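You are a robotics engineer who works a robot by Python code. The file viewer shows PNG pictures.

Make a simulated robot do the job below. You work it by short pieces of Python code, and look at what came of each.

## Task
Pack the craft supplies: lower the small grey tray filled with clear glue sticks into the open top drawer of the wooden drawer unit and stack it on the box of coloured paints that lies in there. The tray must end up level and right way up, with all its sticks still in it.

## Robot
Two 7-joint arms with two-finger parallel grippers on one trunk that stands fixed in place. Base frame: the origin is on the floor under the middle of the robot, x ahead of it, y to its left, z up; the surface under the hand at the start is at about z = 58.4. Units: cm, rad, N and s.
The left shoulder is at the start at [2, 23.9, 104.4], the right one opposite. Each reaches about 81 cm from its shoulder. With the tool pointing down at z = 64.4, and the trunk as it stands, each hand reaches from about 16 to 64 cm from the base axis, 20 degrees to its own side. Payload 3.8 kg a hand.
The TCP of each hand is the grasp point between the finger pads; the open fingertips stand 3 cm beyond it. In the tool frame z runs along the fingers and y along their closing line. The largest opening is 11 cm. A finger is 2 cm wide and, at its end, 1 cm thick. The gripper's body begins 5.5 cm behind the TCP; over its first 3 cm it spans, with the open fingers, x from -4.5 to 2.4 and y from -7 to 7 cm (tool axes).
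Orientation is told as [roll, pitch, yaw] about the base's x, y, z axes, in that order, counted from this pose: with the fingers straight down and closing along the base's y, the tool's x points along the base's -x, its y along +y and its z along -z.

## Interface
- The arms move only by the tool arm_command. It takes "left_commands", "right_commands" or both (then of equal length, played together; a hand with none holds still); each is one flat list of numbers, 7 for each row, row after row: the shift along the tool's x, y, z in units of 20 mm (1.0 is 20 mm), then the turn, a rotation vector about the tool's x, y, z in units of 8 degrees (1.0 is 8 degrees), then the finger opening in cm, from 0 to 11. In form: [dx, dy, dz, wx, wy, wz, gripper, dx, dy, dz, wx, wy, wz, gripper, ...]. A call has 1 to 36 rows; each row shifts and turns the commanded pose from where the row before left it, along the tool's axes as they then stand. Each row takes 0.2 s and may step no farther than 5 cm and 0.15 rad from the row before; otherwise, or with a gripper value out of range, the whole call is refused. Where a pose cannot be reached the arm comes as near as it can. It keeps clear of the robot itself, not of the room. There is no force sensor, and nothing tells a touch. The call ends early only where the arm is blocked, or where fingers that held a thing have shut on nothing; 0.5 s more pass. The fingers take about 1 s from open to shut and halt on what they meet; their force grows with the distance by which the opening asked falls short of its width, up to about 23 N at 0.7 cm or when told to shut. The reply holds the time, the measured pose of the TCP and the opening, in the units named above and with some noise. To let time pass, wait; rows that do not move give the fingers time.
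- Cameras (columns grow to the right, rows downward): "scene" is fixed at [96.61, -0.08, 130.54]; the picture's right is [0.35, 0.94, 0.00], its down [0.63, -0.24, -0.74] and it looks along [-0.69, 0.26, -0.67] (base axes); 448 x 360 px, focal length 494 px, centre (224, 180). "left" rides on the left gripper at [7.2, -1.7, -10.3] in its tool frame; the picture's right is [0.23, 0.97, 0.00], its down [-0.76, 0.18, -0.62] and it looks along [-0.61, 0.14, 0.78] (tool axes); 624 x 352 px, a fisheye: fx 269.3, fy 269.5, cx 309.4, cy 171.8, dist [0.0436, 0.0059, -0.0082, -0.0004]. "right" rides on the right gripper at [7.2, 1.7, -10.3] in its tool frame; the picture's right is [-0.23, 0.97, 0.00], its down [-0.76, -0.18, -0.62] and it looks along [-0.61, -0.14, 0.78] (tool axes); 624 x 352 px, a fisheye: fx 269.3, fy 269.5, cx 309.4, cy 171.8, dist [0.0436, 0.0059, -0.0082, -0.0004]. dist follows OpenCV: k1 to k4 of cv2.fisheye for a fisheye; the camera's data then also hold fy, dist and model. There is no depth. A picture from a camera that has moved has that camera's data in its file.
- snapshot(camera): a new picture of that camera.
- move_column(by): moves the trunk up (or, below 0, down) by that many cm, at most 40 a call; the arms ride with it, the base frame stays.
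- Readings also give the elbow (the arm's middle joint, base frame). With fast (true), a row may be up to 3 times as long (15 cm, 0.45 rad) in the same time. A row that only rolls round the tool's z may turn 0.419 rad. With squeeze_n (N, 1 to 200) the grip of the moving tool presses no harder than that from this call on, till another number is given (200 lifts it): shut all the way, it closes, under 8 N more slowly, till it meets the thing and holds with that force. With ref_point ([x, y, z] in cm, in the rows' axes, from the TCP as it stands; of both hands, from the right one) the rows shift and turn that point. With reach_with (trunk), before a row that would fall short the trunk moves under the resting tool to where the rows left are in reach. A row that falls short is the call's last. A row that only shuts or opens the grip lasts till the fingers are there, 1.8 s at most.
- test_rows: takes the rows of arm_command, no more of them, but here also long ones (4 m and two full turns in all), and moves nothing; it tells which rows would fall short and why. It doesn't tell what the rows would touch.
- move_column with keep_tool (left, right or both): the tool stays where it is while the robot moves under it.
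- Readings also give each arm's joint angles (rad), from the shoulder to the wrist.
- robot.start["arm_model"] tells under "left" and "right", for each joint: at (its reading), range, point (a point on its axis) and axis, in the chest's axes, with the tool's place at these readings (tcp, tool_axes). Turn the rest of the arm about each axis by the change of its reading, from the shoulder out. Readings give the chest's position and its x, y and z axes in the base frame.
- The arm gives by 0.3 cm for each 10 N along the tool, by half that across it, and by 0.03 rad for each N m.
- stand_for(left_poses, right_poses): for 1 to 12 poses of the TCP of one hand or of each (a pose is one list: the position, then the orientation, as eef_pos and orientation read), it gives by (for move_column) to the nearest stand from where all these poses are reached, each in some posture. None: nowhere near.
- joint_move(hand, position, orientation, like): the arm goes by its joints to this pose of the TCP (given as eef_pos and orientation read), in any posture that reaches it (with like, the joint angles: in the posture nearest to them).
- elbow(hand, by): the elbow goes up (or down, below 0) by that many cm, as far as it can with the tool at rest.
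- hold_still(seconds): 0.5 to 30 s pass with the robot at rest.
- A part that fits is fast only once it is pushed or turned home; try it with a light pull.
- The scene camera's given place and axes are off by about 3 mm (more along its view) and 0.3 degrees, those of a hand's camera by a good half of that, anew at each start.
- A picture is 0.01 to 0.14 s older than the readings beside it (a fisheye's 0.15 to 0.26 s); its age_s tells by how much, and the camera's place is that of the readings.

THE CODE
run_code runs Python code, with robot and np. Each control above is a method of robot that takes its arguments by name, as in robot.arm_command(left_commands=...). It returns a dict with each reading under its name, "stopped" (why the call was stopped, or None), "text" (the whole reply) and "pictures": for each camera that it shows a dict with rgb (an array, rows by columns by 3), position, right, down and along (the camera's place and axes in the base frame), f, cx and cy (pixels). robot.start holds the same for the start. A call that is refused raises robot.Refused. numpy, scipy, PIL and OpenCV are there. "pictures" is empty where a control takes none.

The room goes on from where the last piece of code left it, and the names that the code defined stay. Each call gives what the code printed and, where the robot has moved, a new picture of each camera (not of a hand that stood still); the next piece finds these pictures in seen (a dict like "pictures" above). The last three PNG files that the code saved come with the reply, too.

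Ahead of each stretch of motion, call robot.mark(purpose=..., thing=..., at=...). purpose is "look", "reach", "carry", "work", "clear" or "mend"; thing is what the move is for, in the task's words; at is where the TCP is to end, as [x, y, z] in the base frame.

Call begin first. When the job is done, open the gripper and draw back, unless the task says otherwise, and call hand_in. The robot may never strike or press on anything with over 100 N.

Request:
begin()

```text
The code runs in /workdir/runs/start0.
clock: 0.0
left_eef_pos: [42.78, 39.64, 96.13]
left_orientation: [-0.001, 0.001, 0.0]
left_grip_width: 10.99
left_joint angles: [1.353, 1.11, -0.944, 1.716, 1.532, -2.011, 0.567]
left_elbow: [18.39, 51.67, 102.47]
right_eef_pos: [42.24, -0.89, 98.47]
right_orientation: [0.0, 0.001, 0.001]
right_grip_width: 11.0
right_joint angles: [1.641, 0.213, -1.253, 1.571, -1.497, 1.902, -1.761]
right_elbow: [33.99, -27.85, 107.67]
trunk travel left (down, up): [-14.0, 43.0]
chest position: [0.0, -0.03, 104.4]
chest axes: [[1.0, 0.0, 0.0], [0.0, 1.0, 0.0], [0.0, 0.0, 1.0]]
at 0 s; pictures: scene, right, left
```

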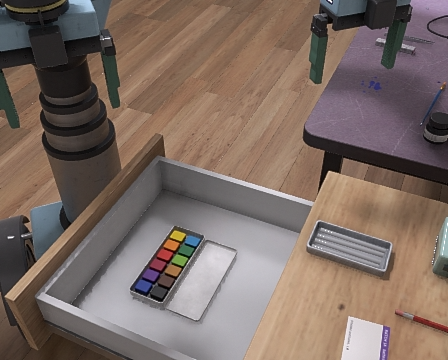

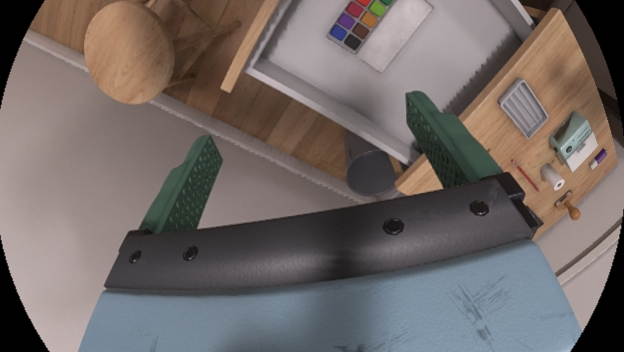

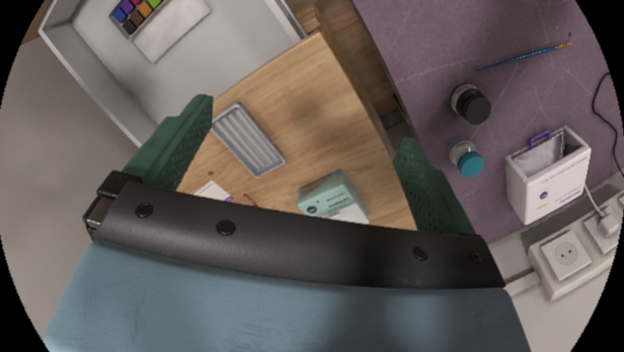

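```python
from PIL import Image
import cv2, os
P=robot.start['pictures']
print(robot.start.keys())
for k,v in P.items():
    print(k,{a:b for a,b in v.items() if a!='rgb'})
    Image.fromarray(v['rgb']).resize((v['rgb'].shape[1]*3,v['rgb'].shape[0]*3),Image.BICUBIC).save(f'{k}0.png')
print(os.getcwd())
print(robot.start['arm_model'])
```

```text
dict_keys(['stopped', 'text', 'clock', 'left_eef_pos', 'left_orientation', 'left_grip_width', 'left_joint angles', 'left_elbow', 'right_eef_pos', 'right_orientation', 'right_grip_width', 'right_joint angles', 'right_elbow', 'trunk travel left (down, up)', 'chest position', 'chest axes', 'pictures', 'arm_model'])
scene {'position': array([ 9.6610e+01, -8.0000e-02,  1.3054e+02]), 'right': array([0.3525, 0.9358, 0.    ]), 'down': array([ 0.6275, -0.2364, -0.7419]), 'along': array([-0.6943,  0.2615, -0.6705]), 'f': 494.5, 'cx': 224.0, 'cy': 180.0, 'age_s': 0.09}
right {'position': array([ 34.71,   0.77, 108.79]), 'right': array([ 2.271e-01,  9.739e-01, -4.000e-04]), 'down': array([ 0.7627, -0.1776,  0.6219]), 'along': array([ 0.6056, -0.1416, -0.7831]), 'f': 269.3, 'cx': 309.4, 'cy': 171.8, 'fy': 269.5, 'dist': array([ 0.0436,  0.0059, -0.0082, -0.0004]), 'model': 'fisheye', 'age_s': 0.196}
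left {'position': array([ 35.45,  38.03, 106.4 ]), 'right': array([-2.272e-01,  9.738e-01, -7.000e-04]), 'down': array([0.762 , 0.1782, 0.6225]), 'along': array([ 0.6064,  0.1409, -0.7826]), 'f': 269.3, 'cx': 309.4, 'cy': 171.8, 'fy': 269.5, 'dist': array([ 0.0436,  0.0059, -0.0082, -0.0004]), 'model': 'fisheye', 'age_s': 0.174}
/workdir/runs/start0
{'left': {'at': [1.35211, 1.11055, -0.94335, 1.71636, 1.53257, -2.0101, 0.56688], 'range': [[-1.15192, 2.96706], [-0.40143, 2.56563], [-2.56563, 2.56563], [0.03491, 2.51327], [-2.86234, 2.86234], [-2.00713, 2.00713], [-3.00197, 3.00197]], 'point': [[2.0, 16.98, 0.0], [2.0, 23.88, 0.0], [6.19, 32.55, -0.93], [18.45, 51.7, -1.88], [27.35, 49.54, 2.07], [42.81, 39.71, 10.68], [42.8, 39.71, 5.18]], 'axis': [[0.0, -1.0, 0.0], [0.2169, 0.0, 0.9762], [-0.4336, -0.8959, 0.0964], [0.3378, -0.2608, -0.9044], [-0.7637, 0.4857, -0.4253], [-0.5368, -0.8437, 0.0004], [0.0002, 0.0004, 1.0]], 'slides': [False, False, False, False, False, False, False], 'tcp': [42.8, 39.71, -8.32], 'tool_axes': [[-1.0, -0.0001, 0.0002], [-0.0001, 1.0, -0.0004], [-0.0002, -0.0004, -1.0]]}, 'right': {'at': [1.64113, 0.21241, -1.2528, 1.5701, -1.49837, 1.90293, -1.76086], 'range': [[-1.15192, 2.96706], [-0.40143, 2.56563], [-2.56563, 2.56563], [0.03491, 2.51327], [-2.86234, 2.86234], [-2.00713, 2.00713], [-3.00197, 3.00197]], 'point': [[2.0, -16.98, 0.0], [2.0, -23.88, 0.0], [11.43, -25.92, 0.66], [33.96, -27.93, 3.18], [38.55, -19.72, 6.49], [42.16, -0.93, 13.09], [42.16, -0.93, 7.59]], 'axis': [[0.0, -1.0, 0.0], [0.0703, 0.0, -0.9975], [0.9751, -0.2109, 0.0687], [-0.1326, -0.3057, 0.9429], [0.1785, 0.9283, 0.3261], [-0.982, 0.1888, 0.0], [0.0, 0.0, -1.0]], 'slides': [False, False, False, False, False, False, False], 'tcp': [42.16, -0.93, -5.91], 'tool_axes': [[-1.0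, 0.0, 0.0], [0.0, 1.0, 0.0], [0.0, 0.0, -1.0]]}}
at 0 s; pictures: scene0.png, right0.png, left0.png
```

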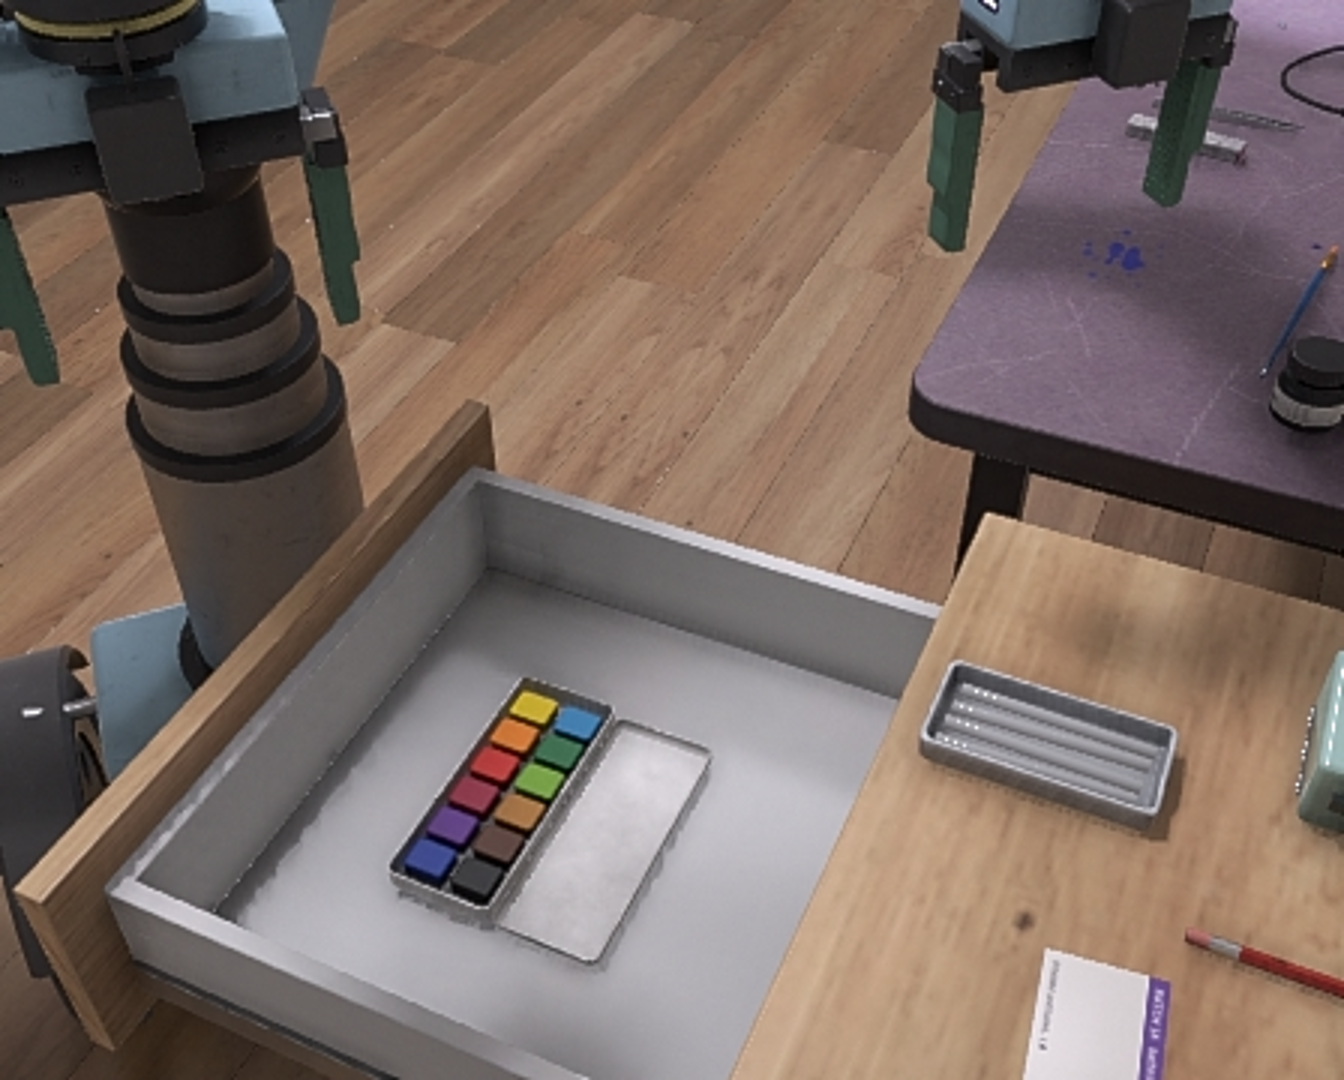

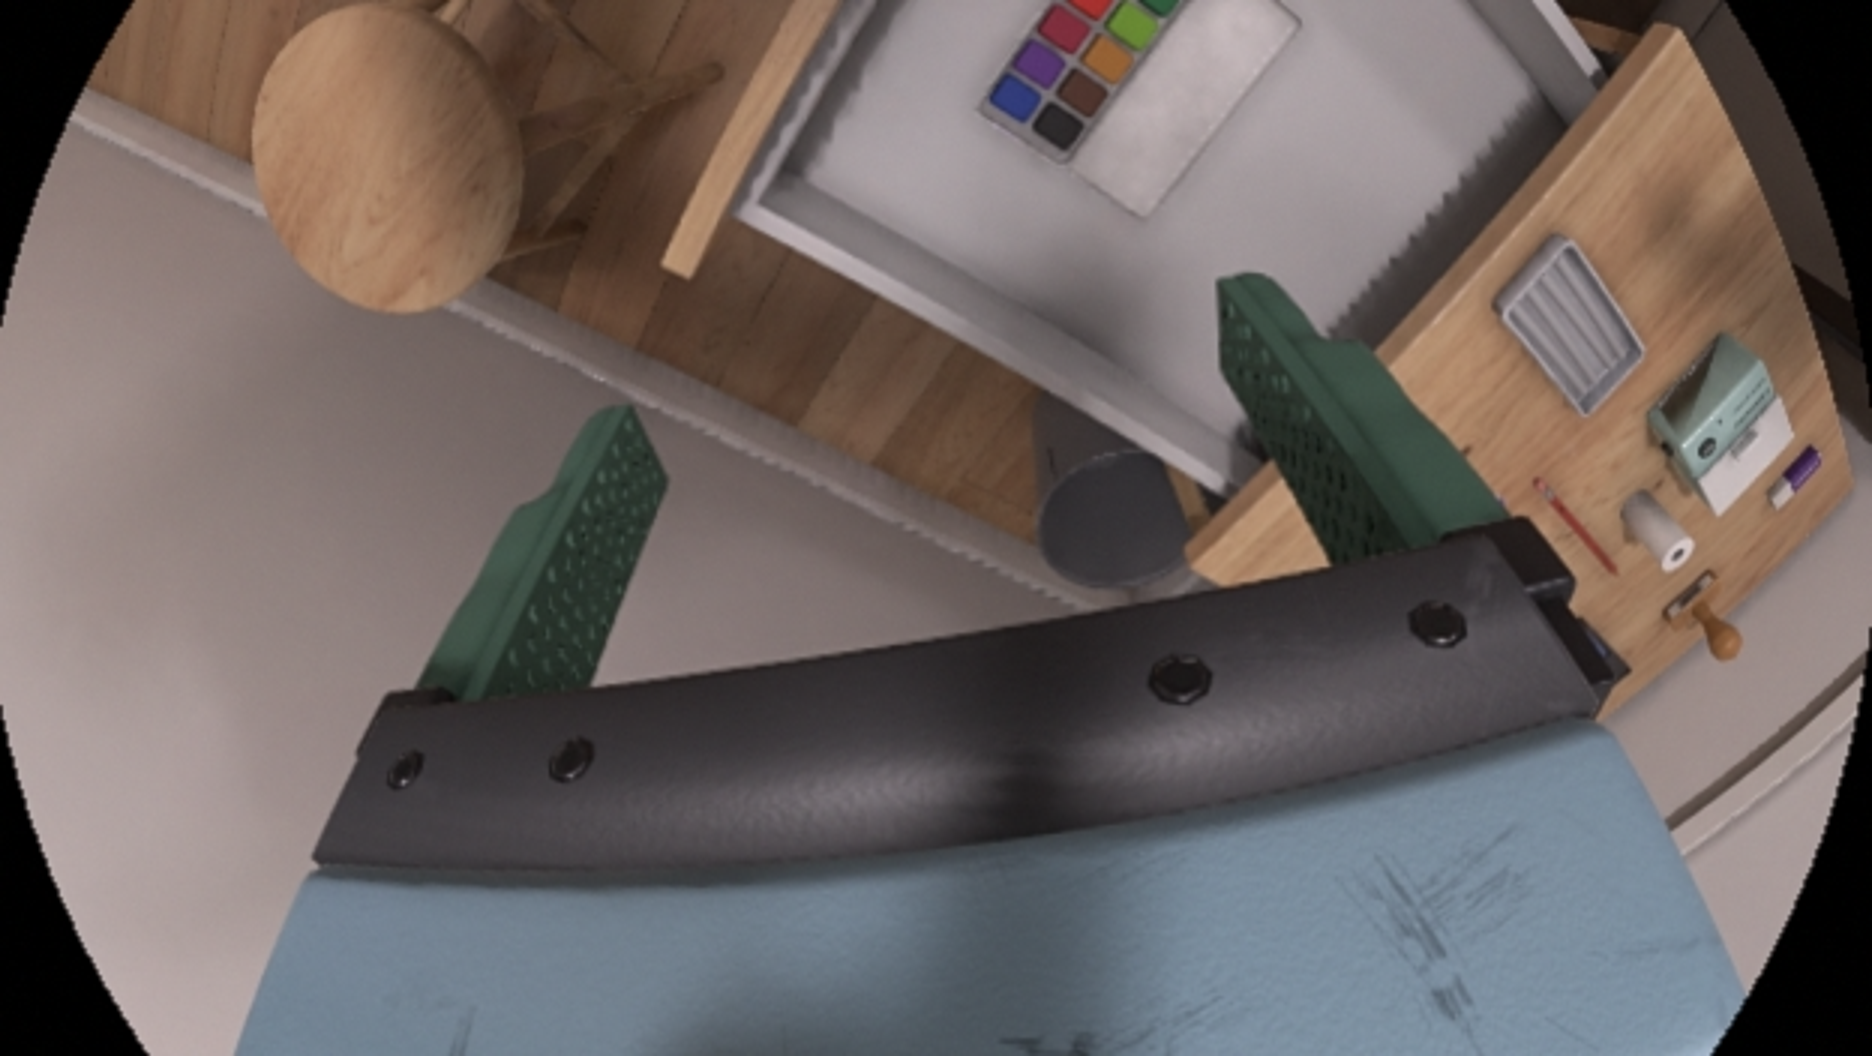

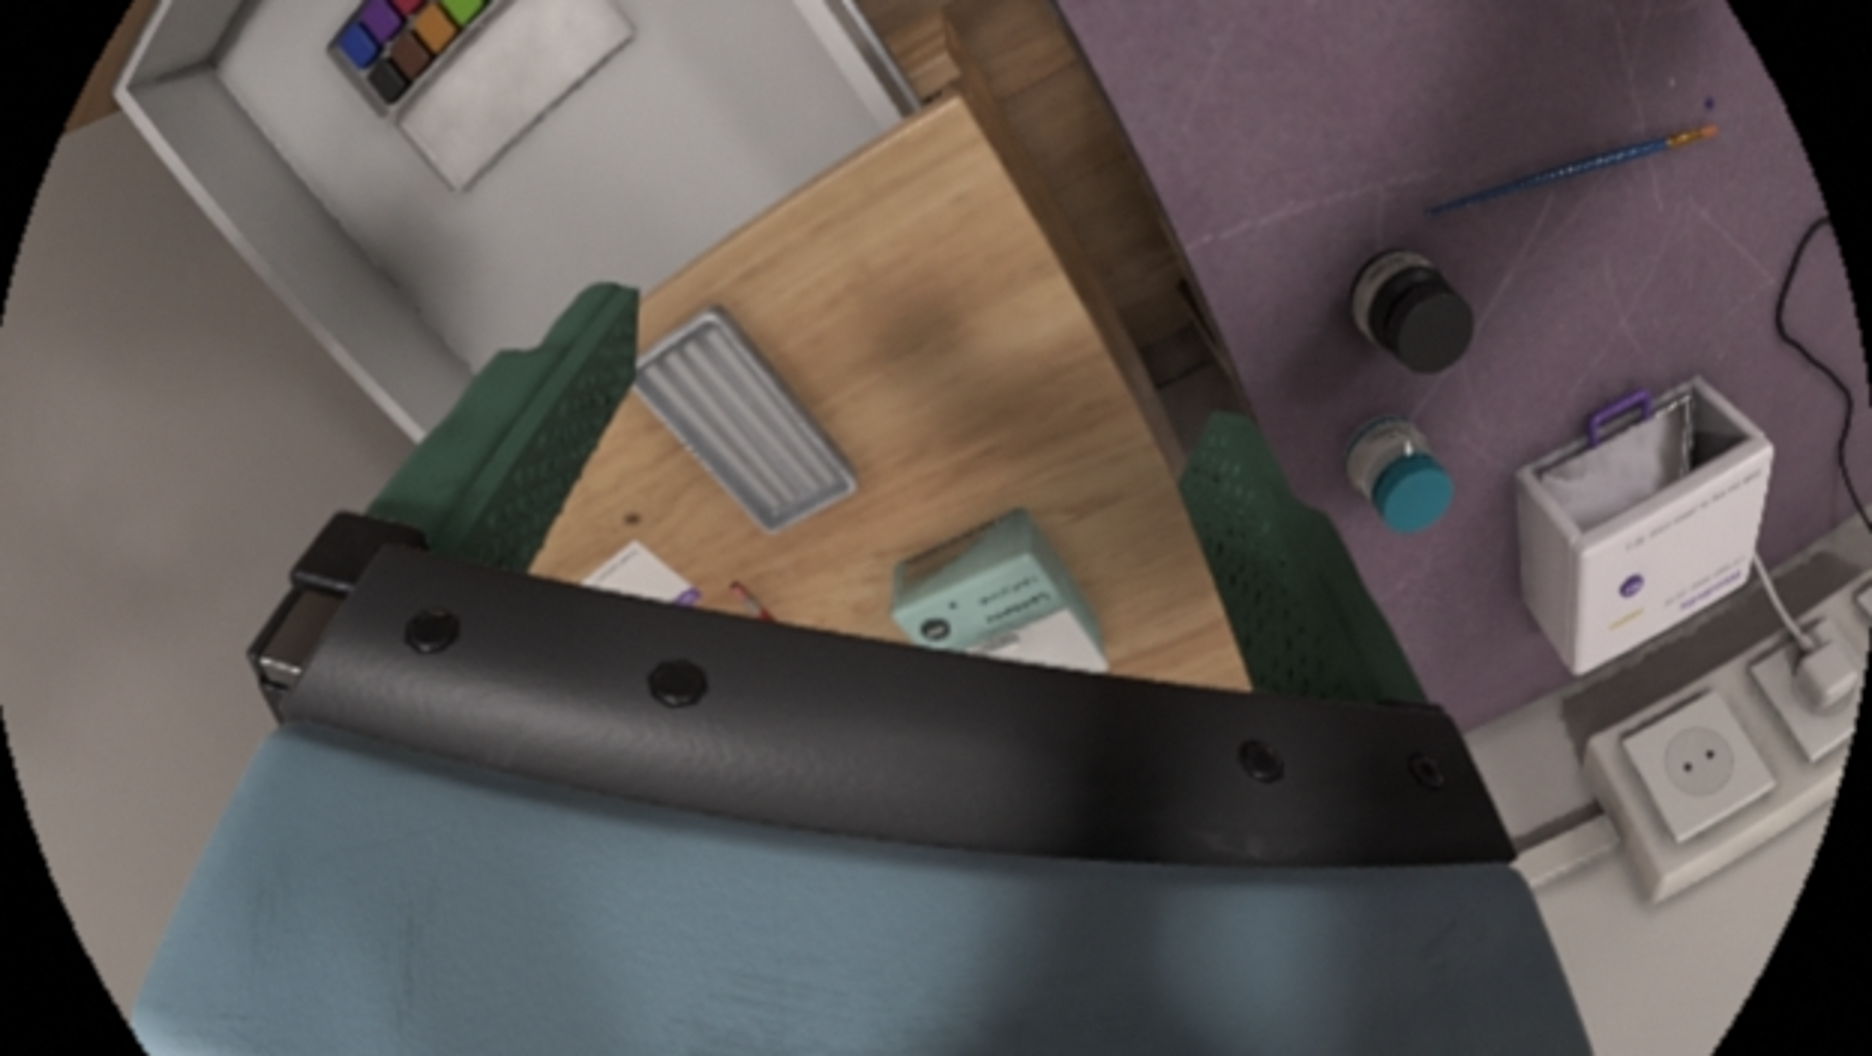

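```python
def avgshot(cam,n=6):
    ims=[];ds=[]
    for i in range(n):
        r=robot.snapshot(camera=cam)
        p=r['pictures'][cam]; ims.append(p['rgb'].astype(float)); ds.append(p)
    d=dict(ds[-1]); d['rgb']=np.clip(np.mean(ims,0)+.5,0,255).astype(np.uint8)
    for k in ['position','right','down','along']:
        d[k]=np.mean([x[k] for x in ds],0)
    return d
def ray(c,uv):
    u,v=uv
    if c.get('model')=='fisheye':
        xd=(u-c['cx'])/c['f']; yd=(v-c['cy'])/c['fy']; td=np.hypot(xd,yd); t=td;k=c['dist']
        for i in range(30):
            t=td/(1+k[0]*t**2+k[1]*t**4+k[2]*t**6+k[3]*t**8)
        d=np.array([np.sin(t)*xd/td,np.sin(t)*yd/td,np.cos(t)])
    else:
        d=np.array([(u-c['cx'])/c['f'],(v-c['cy'])/c['f'],1])
    d=d[0]*c['right']+d[1]*c['down']+d[2]*c['along']
    return np.array(c['position'],float),d/np.linalg.norm(d)
def proj(c,p):
    q=np.array(p,float)-c['position']; x,y,z=q@c['right'],q@c['down'],q@c['along']
    if c.get('model')=='fisheye':
        r=np.hypot(x,y); t=np.arctan2(r,z);k=c['dist']
        td=t*(1+k[0]*t**2+k[1]*t**4+k[2]*t**6+k[3]*t**8)
        return np.stack([c['cx']+c['f']*td*x/r,c['cy']+c['fy']*td*y/r],-1)
    return np.stack([c['cx']+c['f']*x/z,c['cy']+c['f']*y/z],-1)
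def tri(obs):
    A=np.zeros((3,3));b=np.zeros(3)
    for c,uv in obs:
        o,d=ray(c,uv);M=np.eye(3)-np.outer(d,d);A+=M;b+=M@o
    p=np.linalg.solve(A,b)
    return p,[np.round(proj(c,p)-np.array(uv),1).tolist() for c,uv in obs]
def onz(c,uv,z):
    o,d=ray(c,uv);return o+d*(z-o[2])/d[2]
def crop(c,x0,y0,x1,y1,s,name,pts=None,grid=10,lines=None,gain=1.0):
    im=c['rgb'][y0:y1,x0:x1]
    im=np.clip(im.astype(float)*gain,0,255).astype(np.uint8)
    im=cv2.resize(im,None,fx=s,fy=s,interpolation=cv2.INTER_CUBIC).copy()
    f=lambda u,v:(int(round((u-x0+.5)*s-.5)),int(round((v-y0+.5)*s-.5)))
    if grid:
        for x in range(-(-x0//grid)*grid,x1,grid):
            X=f(x,0)[0];cv2.line(im,(X,0),(X,8),(255,255,0),1);cv2.putText(im,str(x),(X-12,22),0,.4,(255,255,0),1)
            for y in range(-(-y0//grid)*grid,y1,grid):
                cv2.circle(im,f(x,y),1,(0,255,255),-1)
        for y in range(-(-y0//grid)*grid,y1,grid):
            Y=f(0,y)[1];cv2.line(im,(0,Y),(8,Y),(255,255,0),1);cv2.putText(im,str(y),(10,Y+4),0,.4,(255,255,0),1)
    if pts is not None:
        for p in pts: cv2.circle(im,f(*proj(c,p)),2,(255,0,0),-1)
    if lines is not None:
        for L,col in lines:
            L=np.array(L,float)
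            for a,b in zip(L[:-1],L[1:]):
                q=proj(c,np.linspace(a,b,10))
                for i in range(9): cv2.line(im,f(*q[i]),f(*q[i+1]),col,1,cv2.LINE_AA)
    Image.fromarray(im).save(name)
S0=avgshot('scene');L0=avgshot('left');R0=avgshot('right')
print(L0['position'],R0['position'])
crop(S0,295,205,405,290,11,'a.png')
crop(L0,200,90,300,190,10,'b.png')
crop(R0,485,65,565,150,12,'c.png')
```

```text
[ 35.45  38.03 106.4 ] [ 34.71   0.77 108.79]
at 0 s; pictures: a.png, b.png, c.png
```

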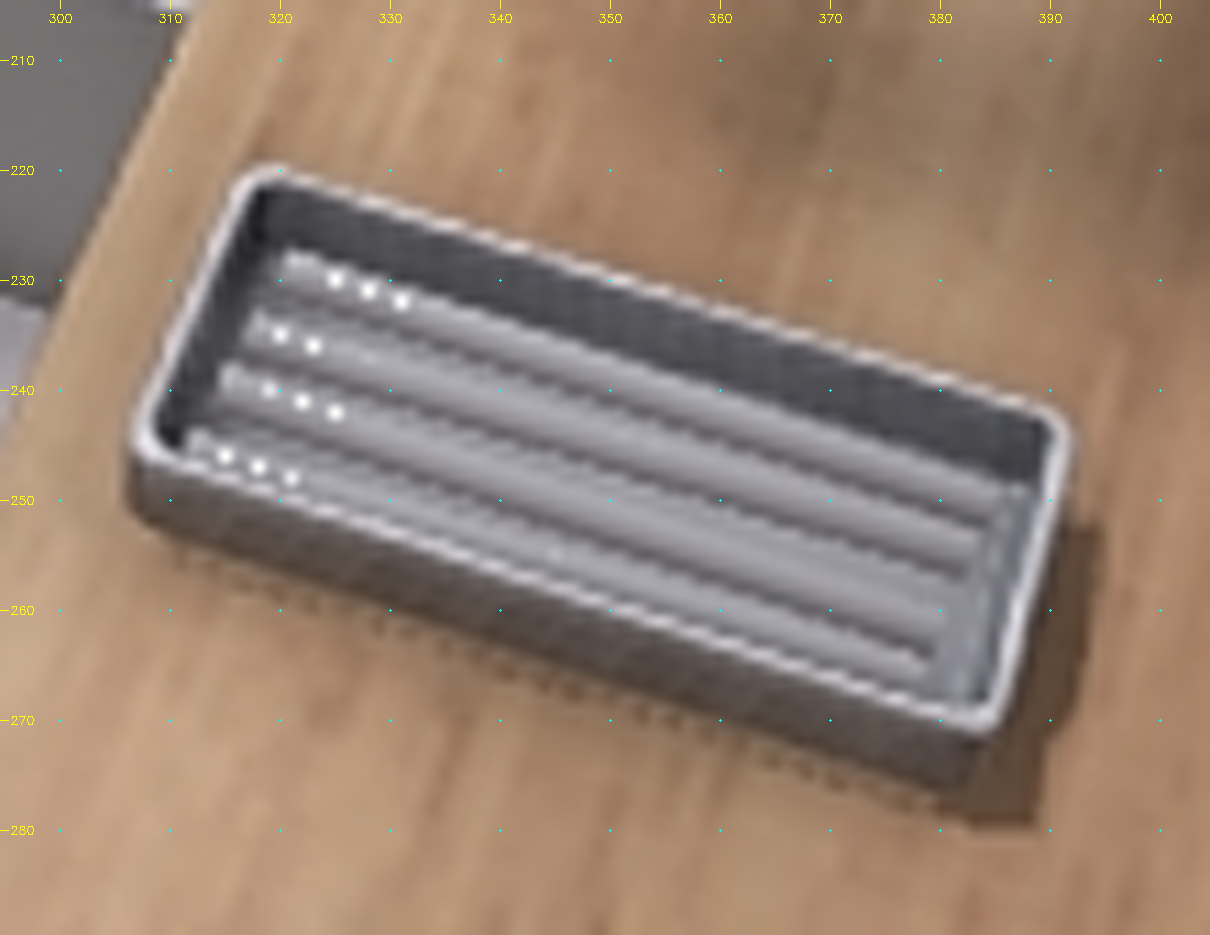

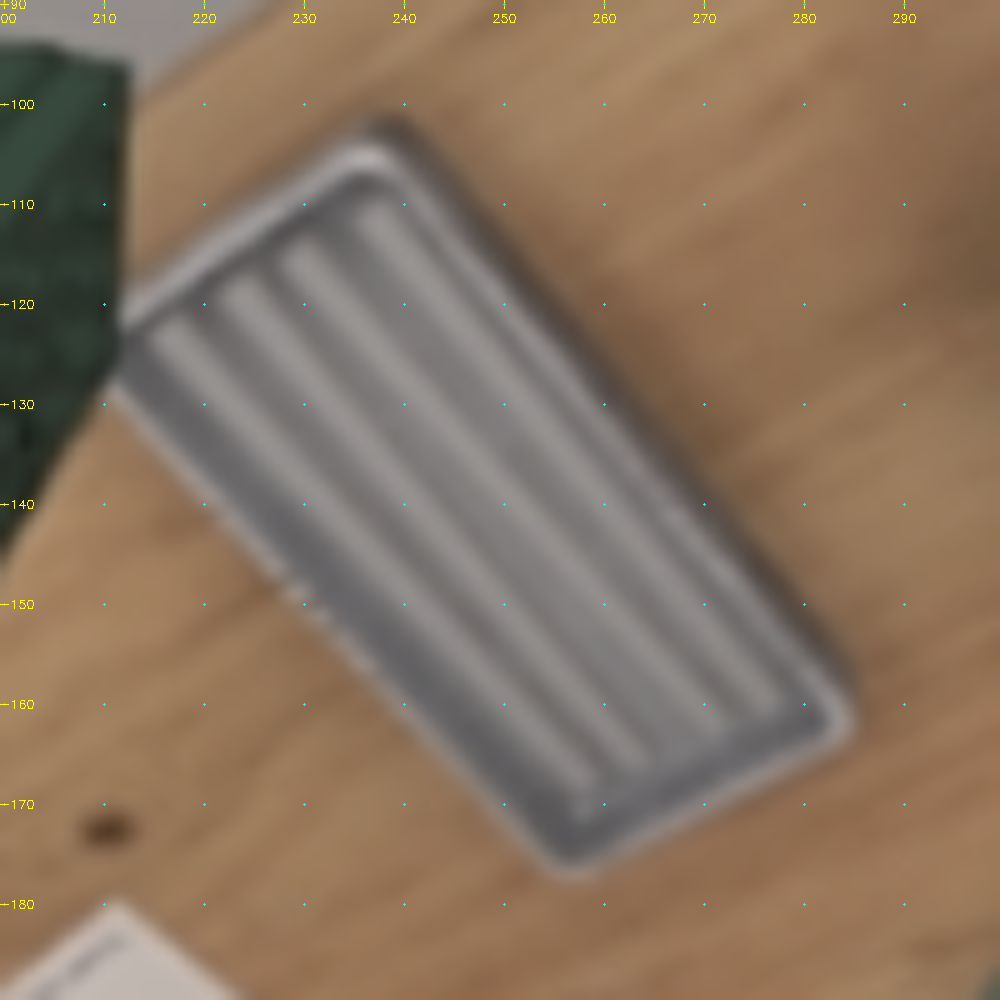

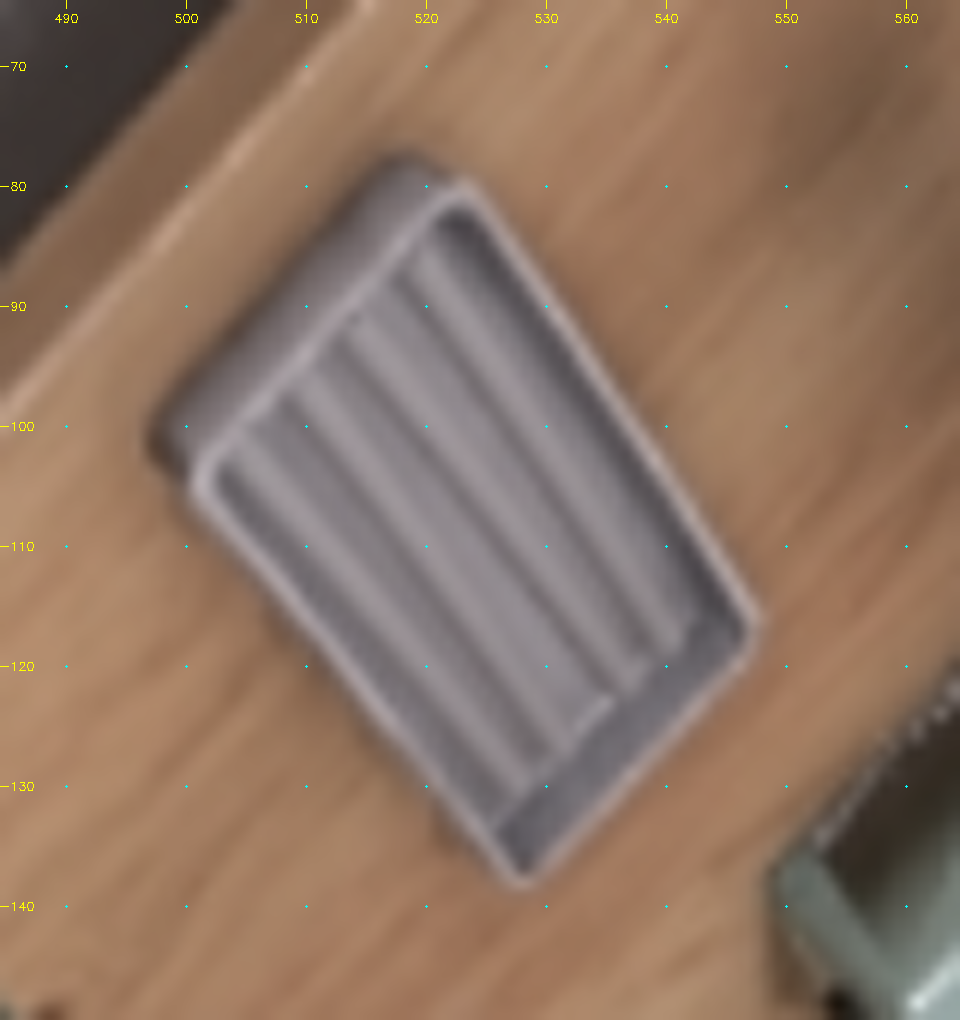

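```python
np.set_printoptions(precision=2,suppress=True)
T={'A':[(S0,(317.3,219.7)),(L0,(236.8,104.0)),(R0,(522.8,79.5))],
'B':[(S0,(391.8,242.8)),(L0,(284.8,162.0)),(R0,(548,117.2))],
'C':[(S0,(384.3,271)),(L0,(256.0,178)),(R0,(527.8,138.8))],
'D':[(S0,(306.8,245.3)),(R0,(500.5,104.7))],
'knot':[(S0,(341,306.5)),(L0,(210.4,172.7))],
'corner':[(S0,(328.3,171)),(L0,(320,31.5)),(R0,(558.5,9))]}
TP={}
for k,v in T.items():
    TP[k],e=tri(v);print(k,TP[k],e)
for a,b in ['AB','BC','CD','DA']:
    d=TP[b]-TP[a];print(a,b,np.linalg.norm(d),np.degrees(np.arctan2(d[1],d[0])))
crop(S0,120,215,250,330,9,'a.png')
crop(L0,100,0,220,75,10,'b.png',gain=1.3)
crop(R0,315,0,445,80,10,'c.png')
```

```text
A [51.65 32.07 73.64] [[-2.8, 1.0], [1.8, -0.4], [1.6, 1.4]]
B [59.79 40.19 73.6 ] [[-3.4, 1.3], [2.1, -0.0], [1.1, 1.5]]
C [63.88 36.14 73.63] [[-3.1, 1.2], [1.7, -0.4], [1.3, 1.5]]
D [55.67 28.35 73.31] [[-1.7, 1.6], [2.1, -0.0]]
knot [66.02 28.2  72.35] [[-2.4, -0.1], [1.4, 1.2]]
corner [40.35 40.73 71.78] [[-2.4, 1.5], [1.9, -0.8], [1.9, 1.6]]
A B 11.497014124309992 44.92012335413947
B C 5.756926139622317 -44.657023162730944
C D 11.32785472051708 -136.512185986563
D A 5.487975744053766 137.21905135768094
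at 0 s; pictures: a.png, b.png, c.png
```

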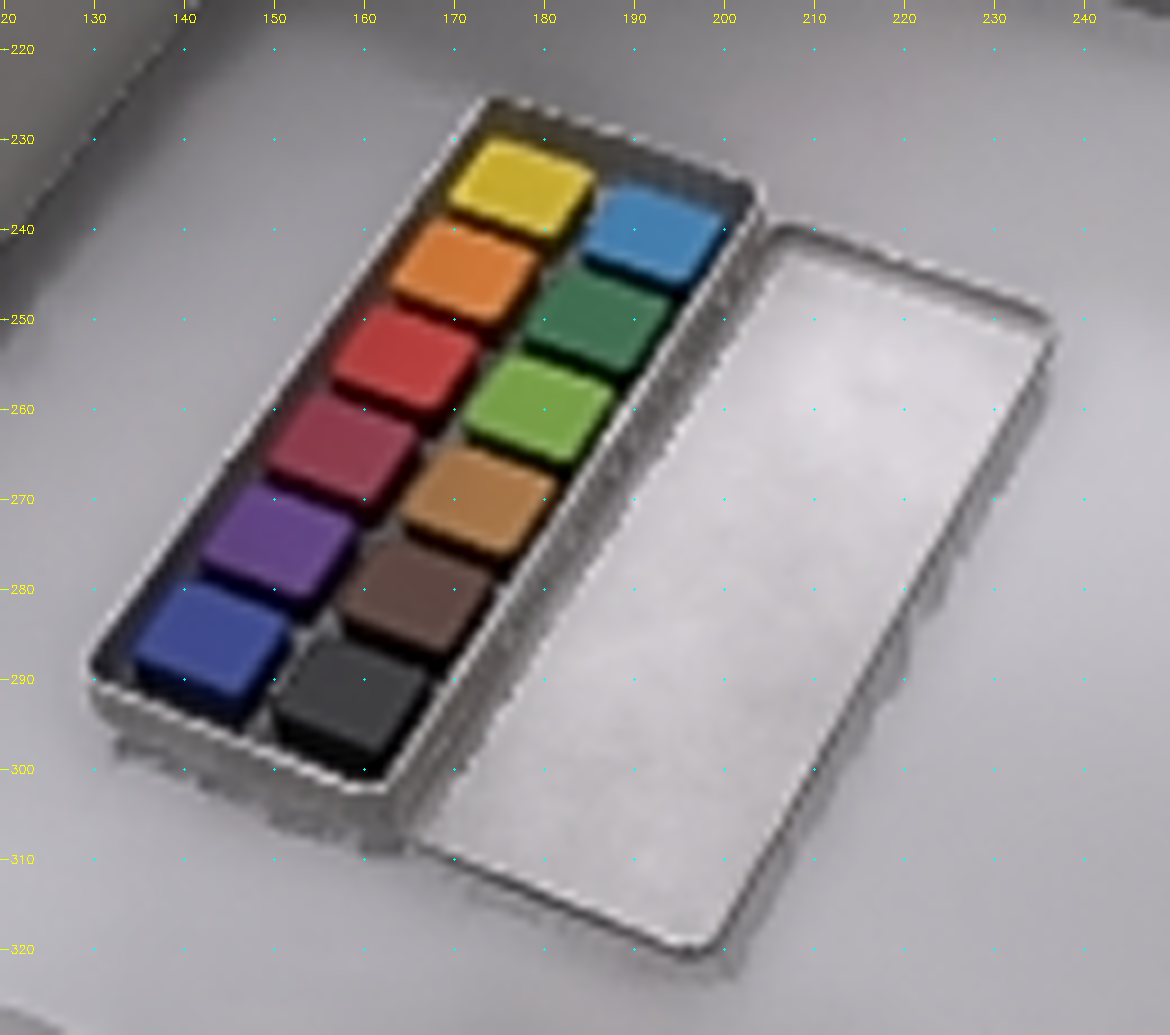

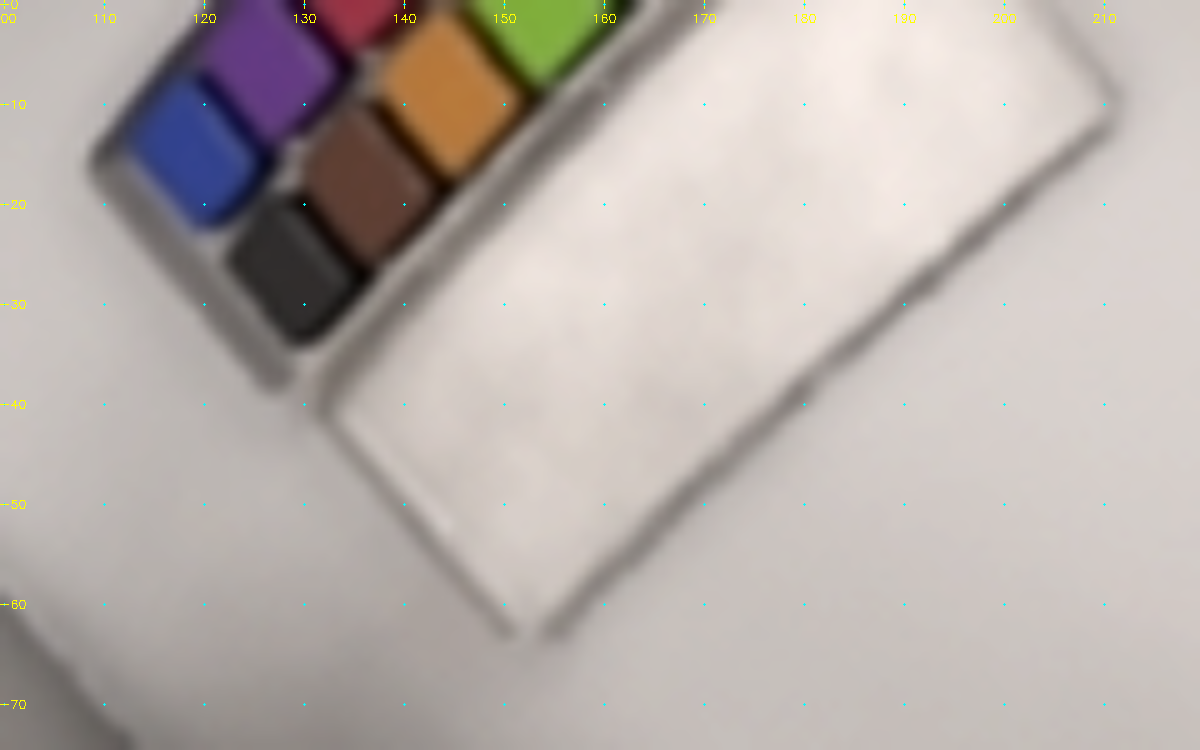

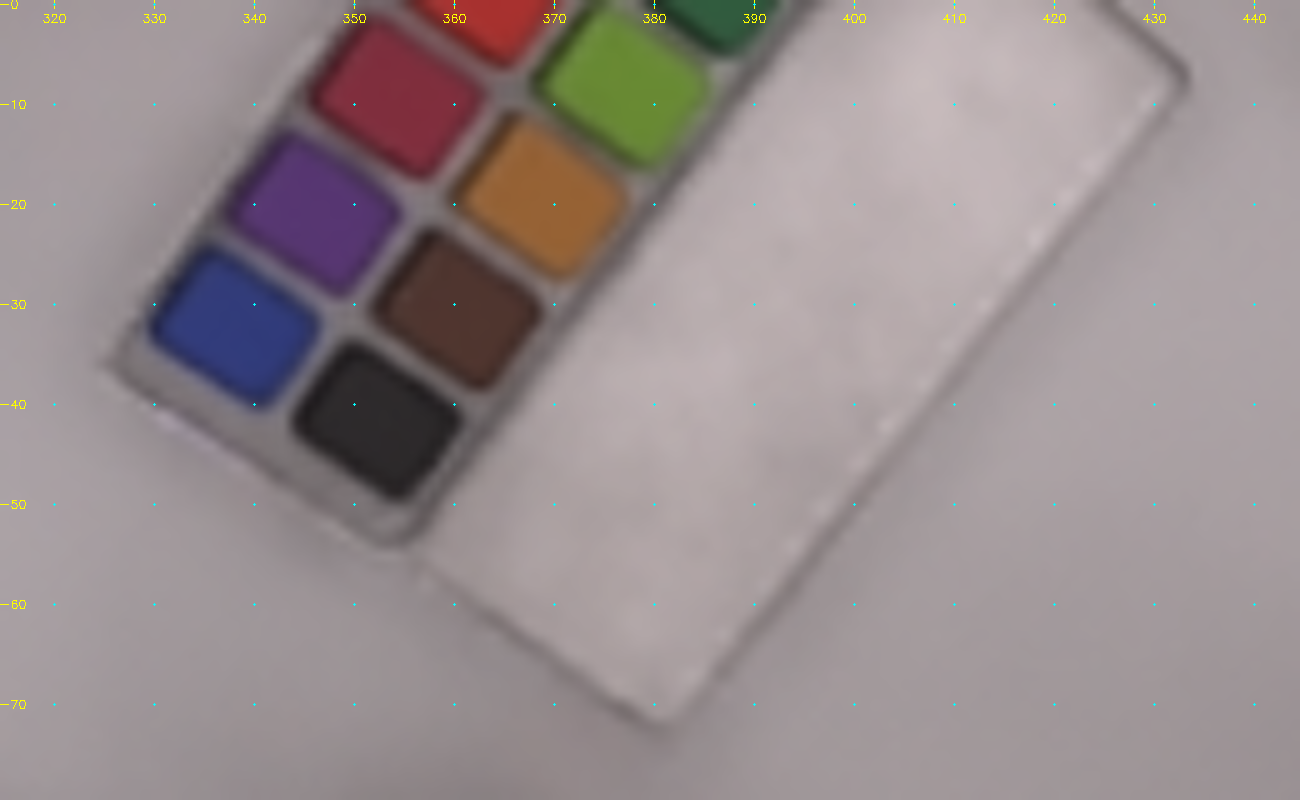

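```python
from scipy.optimize import least_squares
from scipy.spatial.transform import Rotation as Rot
S0['name']='scene';L0['name']='left';R0['name']='right'
T.update({
'blue':[(S0,(143,285.7)),(L0,(118.0,15.0)),(R0,(338.2,32.6))],
'black':[(S0,(158.3,292.0)),(L0,(128.3,26.6)),(R0,(352.5,42.0))],
'brown':[(S0,(165.7,281)),(L0,(135.7,17.7)),(R0,(360.8,30.8))],
'ochre':[(S0,(172.8,270.2)),(L0,(143.9,8.8)),(R0,(369.0,19.6))],
'purple':[(S0,(150.5,274.8)),(R0,(346.1,21.2))],
'crimson':[(S0,(157.6,264.5)),(R0,(354.5,9.6))],
'lgreen':[(S0,(179.6,260)),(R0,(377.3,8.3))],
'bx1':[(S0,(128.8,290)),(R0,(325,36)),(L0,(107.5,17))],
'bx2':[(S0,(161.5,303)),(R0,(354.3,55)),(L0,(128,39.5))],
'lid1':[(S0,(197.3,321)),(R0,(381.2,72.5)),(L0,(153,64.5))],
'lid2':[(S0,(237,250.3)),(R0,(433.8,7.3)),(L0,(212,11))],
'drawer_nr':[(S0,(35.5,296)),(R0,(245,71)),(L0,(38,31))],
'topcorner2':[(S0,(348,316)),(L0,(211.5,179.8))],
'pencil':[(S0,(395,311.5)),(L0,(244.7,194.3)),(R0,(512,160.5))],
})
def adj(c,x):
    # x: dpos in camera axes (3), drot in camera axes(3)
    Rm=np.stack([c['right'],c['down'],c['along']],1)
    d=dict(c);d['position']=c['position']+Rm@x[:3]
    R2=Rm@Rot.from_rotvec(x[3:]).as_matrix()
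    d['right'],d['down'],d['along']=R2.T
    return d
names=['scene','left','right']
sig={'scene':np.array([.3,.3,.5]+[np.radians(.3)]*3),'left':np.array([.18,.18,.25]+[np.radians(.2)]*3),'right':np.array([.18,.18,.25]+[np.radians(.2)]*3)}
def bundle(T,ps=.6):
    keys=list(T);p0=np.array([tri(T[k])[0] for k in keys])
    def res(x):
        X={n:x[6*i:6*i+6] for i,n in enumerate(names)};pts=x[18:].reshape(-1,3)
        r=[X[n]/sig[n] for n in names]
        for k,p in zip(keys,pts):
            for c,uv in T[k]: r.append((proj(adj(c,X[c['name']]),p)-np.array(uv)-off)/ps)
        return np.concatenate(r)
    s=least_squares(res,np.r_[np.zeros(18),p0.ravel()],loss='soft_l1',f_scale=2)
    return {n:s.x[6*i:6*i+6] for i,n in enumerate(names)},dict(zip(keys,s.x[18:].reshape(-1,3))),s
for off in [0,.5]:
    X,TP,s=bundle(T);print('off',off,s.cost)
    for n in names:print(n,X[n][:3],np.degrees(X[n][3:]))
    for k in TP:print(k,TP[k],[np.round(proj(adj(c,X[c['name']]),TP[k])-np.array(uv)-off,1).tolist() for c,uv in T[k]])
```

```text
off 0 14.523858069629302
scene [-0.23  0.06 -0.05] [-0.18 -0.32  0.12]
left [ 0.05 -0.07 -0.16] [0.07 0.04 0.02]
right [0.09 0.08 0.14] [-0.05  0.02  0.09]
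A [51.66 31.82 73.49] [[0.0, -0.1], [0.0, 0.1], [-0.1, -0.1]]
B [59.8  39.96 73.47] [[-0.2, -0.0], [0.3, 0.1], [-0.1, 0.2]]
C [63.9  35.91 73.51] [[0.0, -0.0], [0.0, -0.2], [0.0, 0.3]]
D [55.74 27.83 73.48] [[0.0, -0.0], [-0.0, 0.0]]
knot [66.03 27.88 71.94] [[-0.2, 0.0], [0.2, 0.1]]
corner [40.33 40.53 71.62] [[0.5, 0.2], [-0.3, -0.1], [0.2, -0.3]]
blue [43.76  3.97 59.56] [[-0.5, -0.3], [0.6, 0.4], [-0.0, 0.0]]
black [45.94  6.17 59.45] [[-0.1, -0.1], [0.1, 0.3], [-0.1, -0.2]]
brown [44.18  7.96 59.51] [[-0.2, -0.3], [0.4, 0.4], [-0.2, -0.0]]
ochre [42.43  9.74 59.57] [[-0.3, -0.2], [0.3, 0.2], [-0.0, 0.0]]
purple [42.02  5.77 59.51] [[-0.3, 0.1], [0.3, -0.1]]
crimson [40.26  7.56 59.52] [[-0.1, 0.0], [0.1, -0.0]]
lgreen [40.67 11.55 59.5 ] [[-0.1, 0.1], [0.1, -0.0]]
bx1 [43.97  1.53 59.79] [[-0.1, -0.2], [-0.1, 0.7], [0.4, -0.4]]
bx2 [48.39  6.1  59.59] [[-0.1, 0.0], [0.1, -0.1], [-0.0, 0.1]]
lid1 [53.17 10.89 58.5 ] [[0.5, 0.3], [0.2, 0.3], [-0.7, -1.0]]
lid2 [41.81 22.44 58.73] [[0.6, 0.5], [0.4, 0.1], [-0.7, -0.9]]
drawer_nr [ 44.99 -12.25  66.34] [[0.4, 0.3], [-0.1, -0.1], [-0.7, -0.1]]
topcorner2 [67.64 28.04 71.89] [[-0.1, 0.0], [0.1, 0.1]]
pencil [69.44 34.21 72.24] [[0.1, -0.1], [-0.0, 0.5], [-0.5, -0.6]]
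off 0.5 14.494284408739386
scene [-0.22  0.03 -0.11] [-0.17 -0.34  0.04]
left [ 0.04 -0.07 -0.17] [0.08 0.01 0.03]
right [0.09 0.06 0.17] [-0.03  0.01  0.09]
A [51.71 31.88 73.52] [[0.0, -0.1], [0.0, 0.1], [-0.2, -0.1]]
B [59.85 40.02 73.51] [[-0.2, -0.0], [0.3, 0.1], [-0.1, 0.2]]
C [63.95 35.97 73.56] [[0.0, -0.0], [0.0, -0.2], [-0.0, 0.3]]
D [55.8  27.9  73.51] [[0.0, -0.0], [-0.0, 0.0]]
knot [66.09 27.94 71.99] [[-0.2, 0.0], [0.2, 0.1]]
corner [40.38 40.58 71.64] [[0.5, 0.2], [-0.3, -0.0], [0.2, -0.4]]
blue [43.85  4.03 59.55] [[-0.5, -0.3], [0.6, 0.4], [-0.0, -0.0]]
black [46.03  6.24 59.44] [[-0.1, -0.1], [0.1, 0.3], [-0.1, -0.2]]
brown [44.27  8.02 59.5 ] [[-0.2, -0.2], [0.4, 0.4], [-0.2, -0.1]]
ochre [42.51  9.8  59.56] [[-0.3, -0.2], [0.3, 0.2], [-0.0, -0.0]]
purple [42.11  5.84 59.5 ] [[-0.3, 0.1], [0.3, -0.1]]
crimson [40.34  7.62 59.5 ] [[-0.1, 0.0], [0.1, -0.0]]
lgreen [40.75 11.61 59.49] [[-0.1, 0.1], [0.1, -0.0]]
bx1 [44.06  1.59 59.77] [[-0.1, -0.2], [-0.1, 0.7], [0.4, -0.4]]
bx2 [48.48  6.17 59.59] [[-0.1, 0.0], [0.1, -0.1], [-0.0, 0.1]]
lid1 [53.26 10.96 58.51] [[0.5, 0.3], [0.2, 0.3], [-0.7, -1.0]]
lid2 [41.89 22.51 58.73] [[0.6, 0.5], [0.4, 0.1], [-0.7, -0.9]]
drawer_nr [ 45.08 -12.2   66.31] [[0.4, 0.3], [-0.1, -0.1], [-0.7, -0.2]]
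topcorner2 [67.7  28.1  71.94] [[-0.0, 0.0], [0.1, 0.0]]
pencil [69.49 34.27 72.3 ] [[0.1, -0.2], [-0.0, 0.5], [-0.5, -0.6]]
at 0 s; pictures: none, as the robot has not moved
```

```python
off=0
X,TP,s=bundle(T)
Sa=adj(S0,X['scene'])
for uv in [(173.7,224.7),(204.5,235.3),(161.5,303),(128.8,290)]: print(onz(Sa,uv,59.7))
for uv in [(177.7,235.2),(192.3,240.4),(143,285.7),(158.3,292)]: print(onz(Sa,uv,59.5))
R00=np.diag([-1.,1,-1])
def Rm(rpy): return Rot.from_euler('xyz',rpy).as_matrix()@R00
def rows_from(p,R,poses):
    out=[]
    for q,Q,g in poses:
        d=R.T@(np.array(q)-p)/2.0
        w=Rot.from_matrix(R.T@Q).as_rotvec()/np.radians(8)
        out+= [*d,*w,g]; p=np.array(q);R=Q
    return [float(x) for x in out]
def mj(t): return 10*t**3-15*t**4+6*t**5
def ss(t):
    t=np.clip(t,0,1);return t*t*(3-2*t)
def bez(Pts,t):
    Pts=[np.array(p,float) for p in Pts]
    while len(Pts)>1: Pts=[a+(b-a)*t for a,b in zip(Pts[:-1],Pts[1:])]
    return Pts[0]
r=robot.snapshot(camera='scene');print(r['text'])
p0=np.array(robot.start['left_eef_pos']);Rc=Rm([0,0,0])
pre=np.array([57.8,33.9,80.5])
N=14
poses=[(bez([p0,[55,35,92],pre],ss(i/N)),Rm([0,0,np.radians(45)*ss(i/N)]),11-2.5*ss(i/N)) for i in range(1,N+1)]
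rows1=rows_from(p0,Rc,poses)
print(robot.test_rows(left_commands=rows1)['text'])
for yaw in [-45.5,134.5]:
    more=poses+[([57.8,33.9,75.2],Rm([0,0,np.radians(45)]),8.5),([57.8,33.9,79.5],Rm([0,0,np.radians(45)]),8.5),([47.4,19.1,78],Rm([0,0,np.radians((45+yaw)/2)]),8.5),([40.5,9.6,67],Rm([0,0,np.radians(yaw)]),8.5),([40.5,9.6,63],Rm([0,0,np.radians(yaw)]),8.5)]
    r=robot.test_rows(left_commands=rows_from(p0,Rc,more));print(r)
```

```text
[32.12 12.96 59.7 ]
[36.81 17.66 59.7 ]
[48.46  6.1  59.7 ]
[43.96  1.54 59.7 ]
[34.81 12.95 59.5 ]
[37.03 15.15 59.5 ]
[43.8   4.03 59.5 ]
[46.    6.18 59.5 ]
taken
every row is in reach
{'stopped': None, 'text': 'every row is in reach', 'every row is in reach': '', 'pictures': {}}
{'stopped': None, 'text': 'every row is in reach', 'every row is in reach': '', 'pictures': {}}
at 0 s; pictures: scene
```

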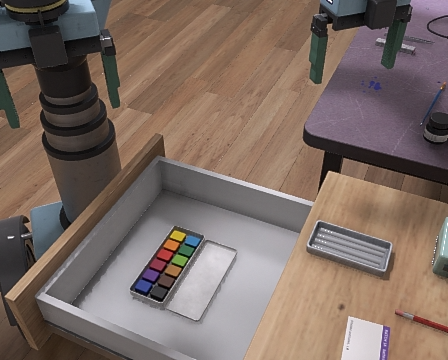

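```python
robot.mark(purpose="reach",thing="small grey tray of glue sticks",at=[57.8,33.9,75.3])
r=robot.arm_command(left_commands=rows1)
print(r['text'])
pc,Rc=poses[-1][0],poses[-1][1]
L1=avgshot('left');L1['name']='left';S1=avgshot('scene');S1['name']='scene';R1=avgshot('right');R1['name']='right'
crop(L1,120,0,520,260,4,'a.png',grid=20,pts=[TP[k] for k in 'ABCD'])
crop(S1,280,120,448,300,7,'b.png')
crop(R1,480,40,624,180,8,'c.png')
```

```text
clock: 3.2
left_eef_pos: [57.74, 33.97, 80.39]
left_orientation: [0.003, 0.006, 0.786]
left_grip_width: 8.48
left_joint angles: [1.332, 0.648, -1.251, 1.014, 1.321, -1.62, 1.117]
left_elbow: [29.2, 41.36, 98.79]
right_eef_pos: [42.25, -0.89, 98.47]
right_orientation: [0.0, 0.001, 0.001]
right_grip_width: 11.0
right_joint angles: [1.641, 0.213, -1.253, 1.571, -1.499, 1.902, -1.761]
right_elbow: [33.99, -27.85, 107.67]
left joints allow a turn about the tool's z of: [4.014, -1.92]
trunk travel left (down, up): [-14.0, 43.0]
chest position: [0.01, -0.03, 104.42]
chest axes: [[1.0, 0.0, -0.0001], [0.0, 1.0, 0.0], [0.0001, 0.0, 1.0]]
at 3 s; pictures: scene, left, a.png, b.png, c.png
```

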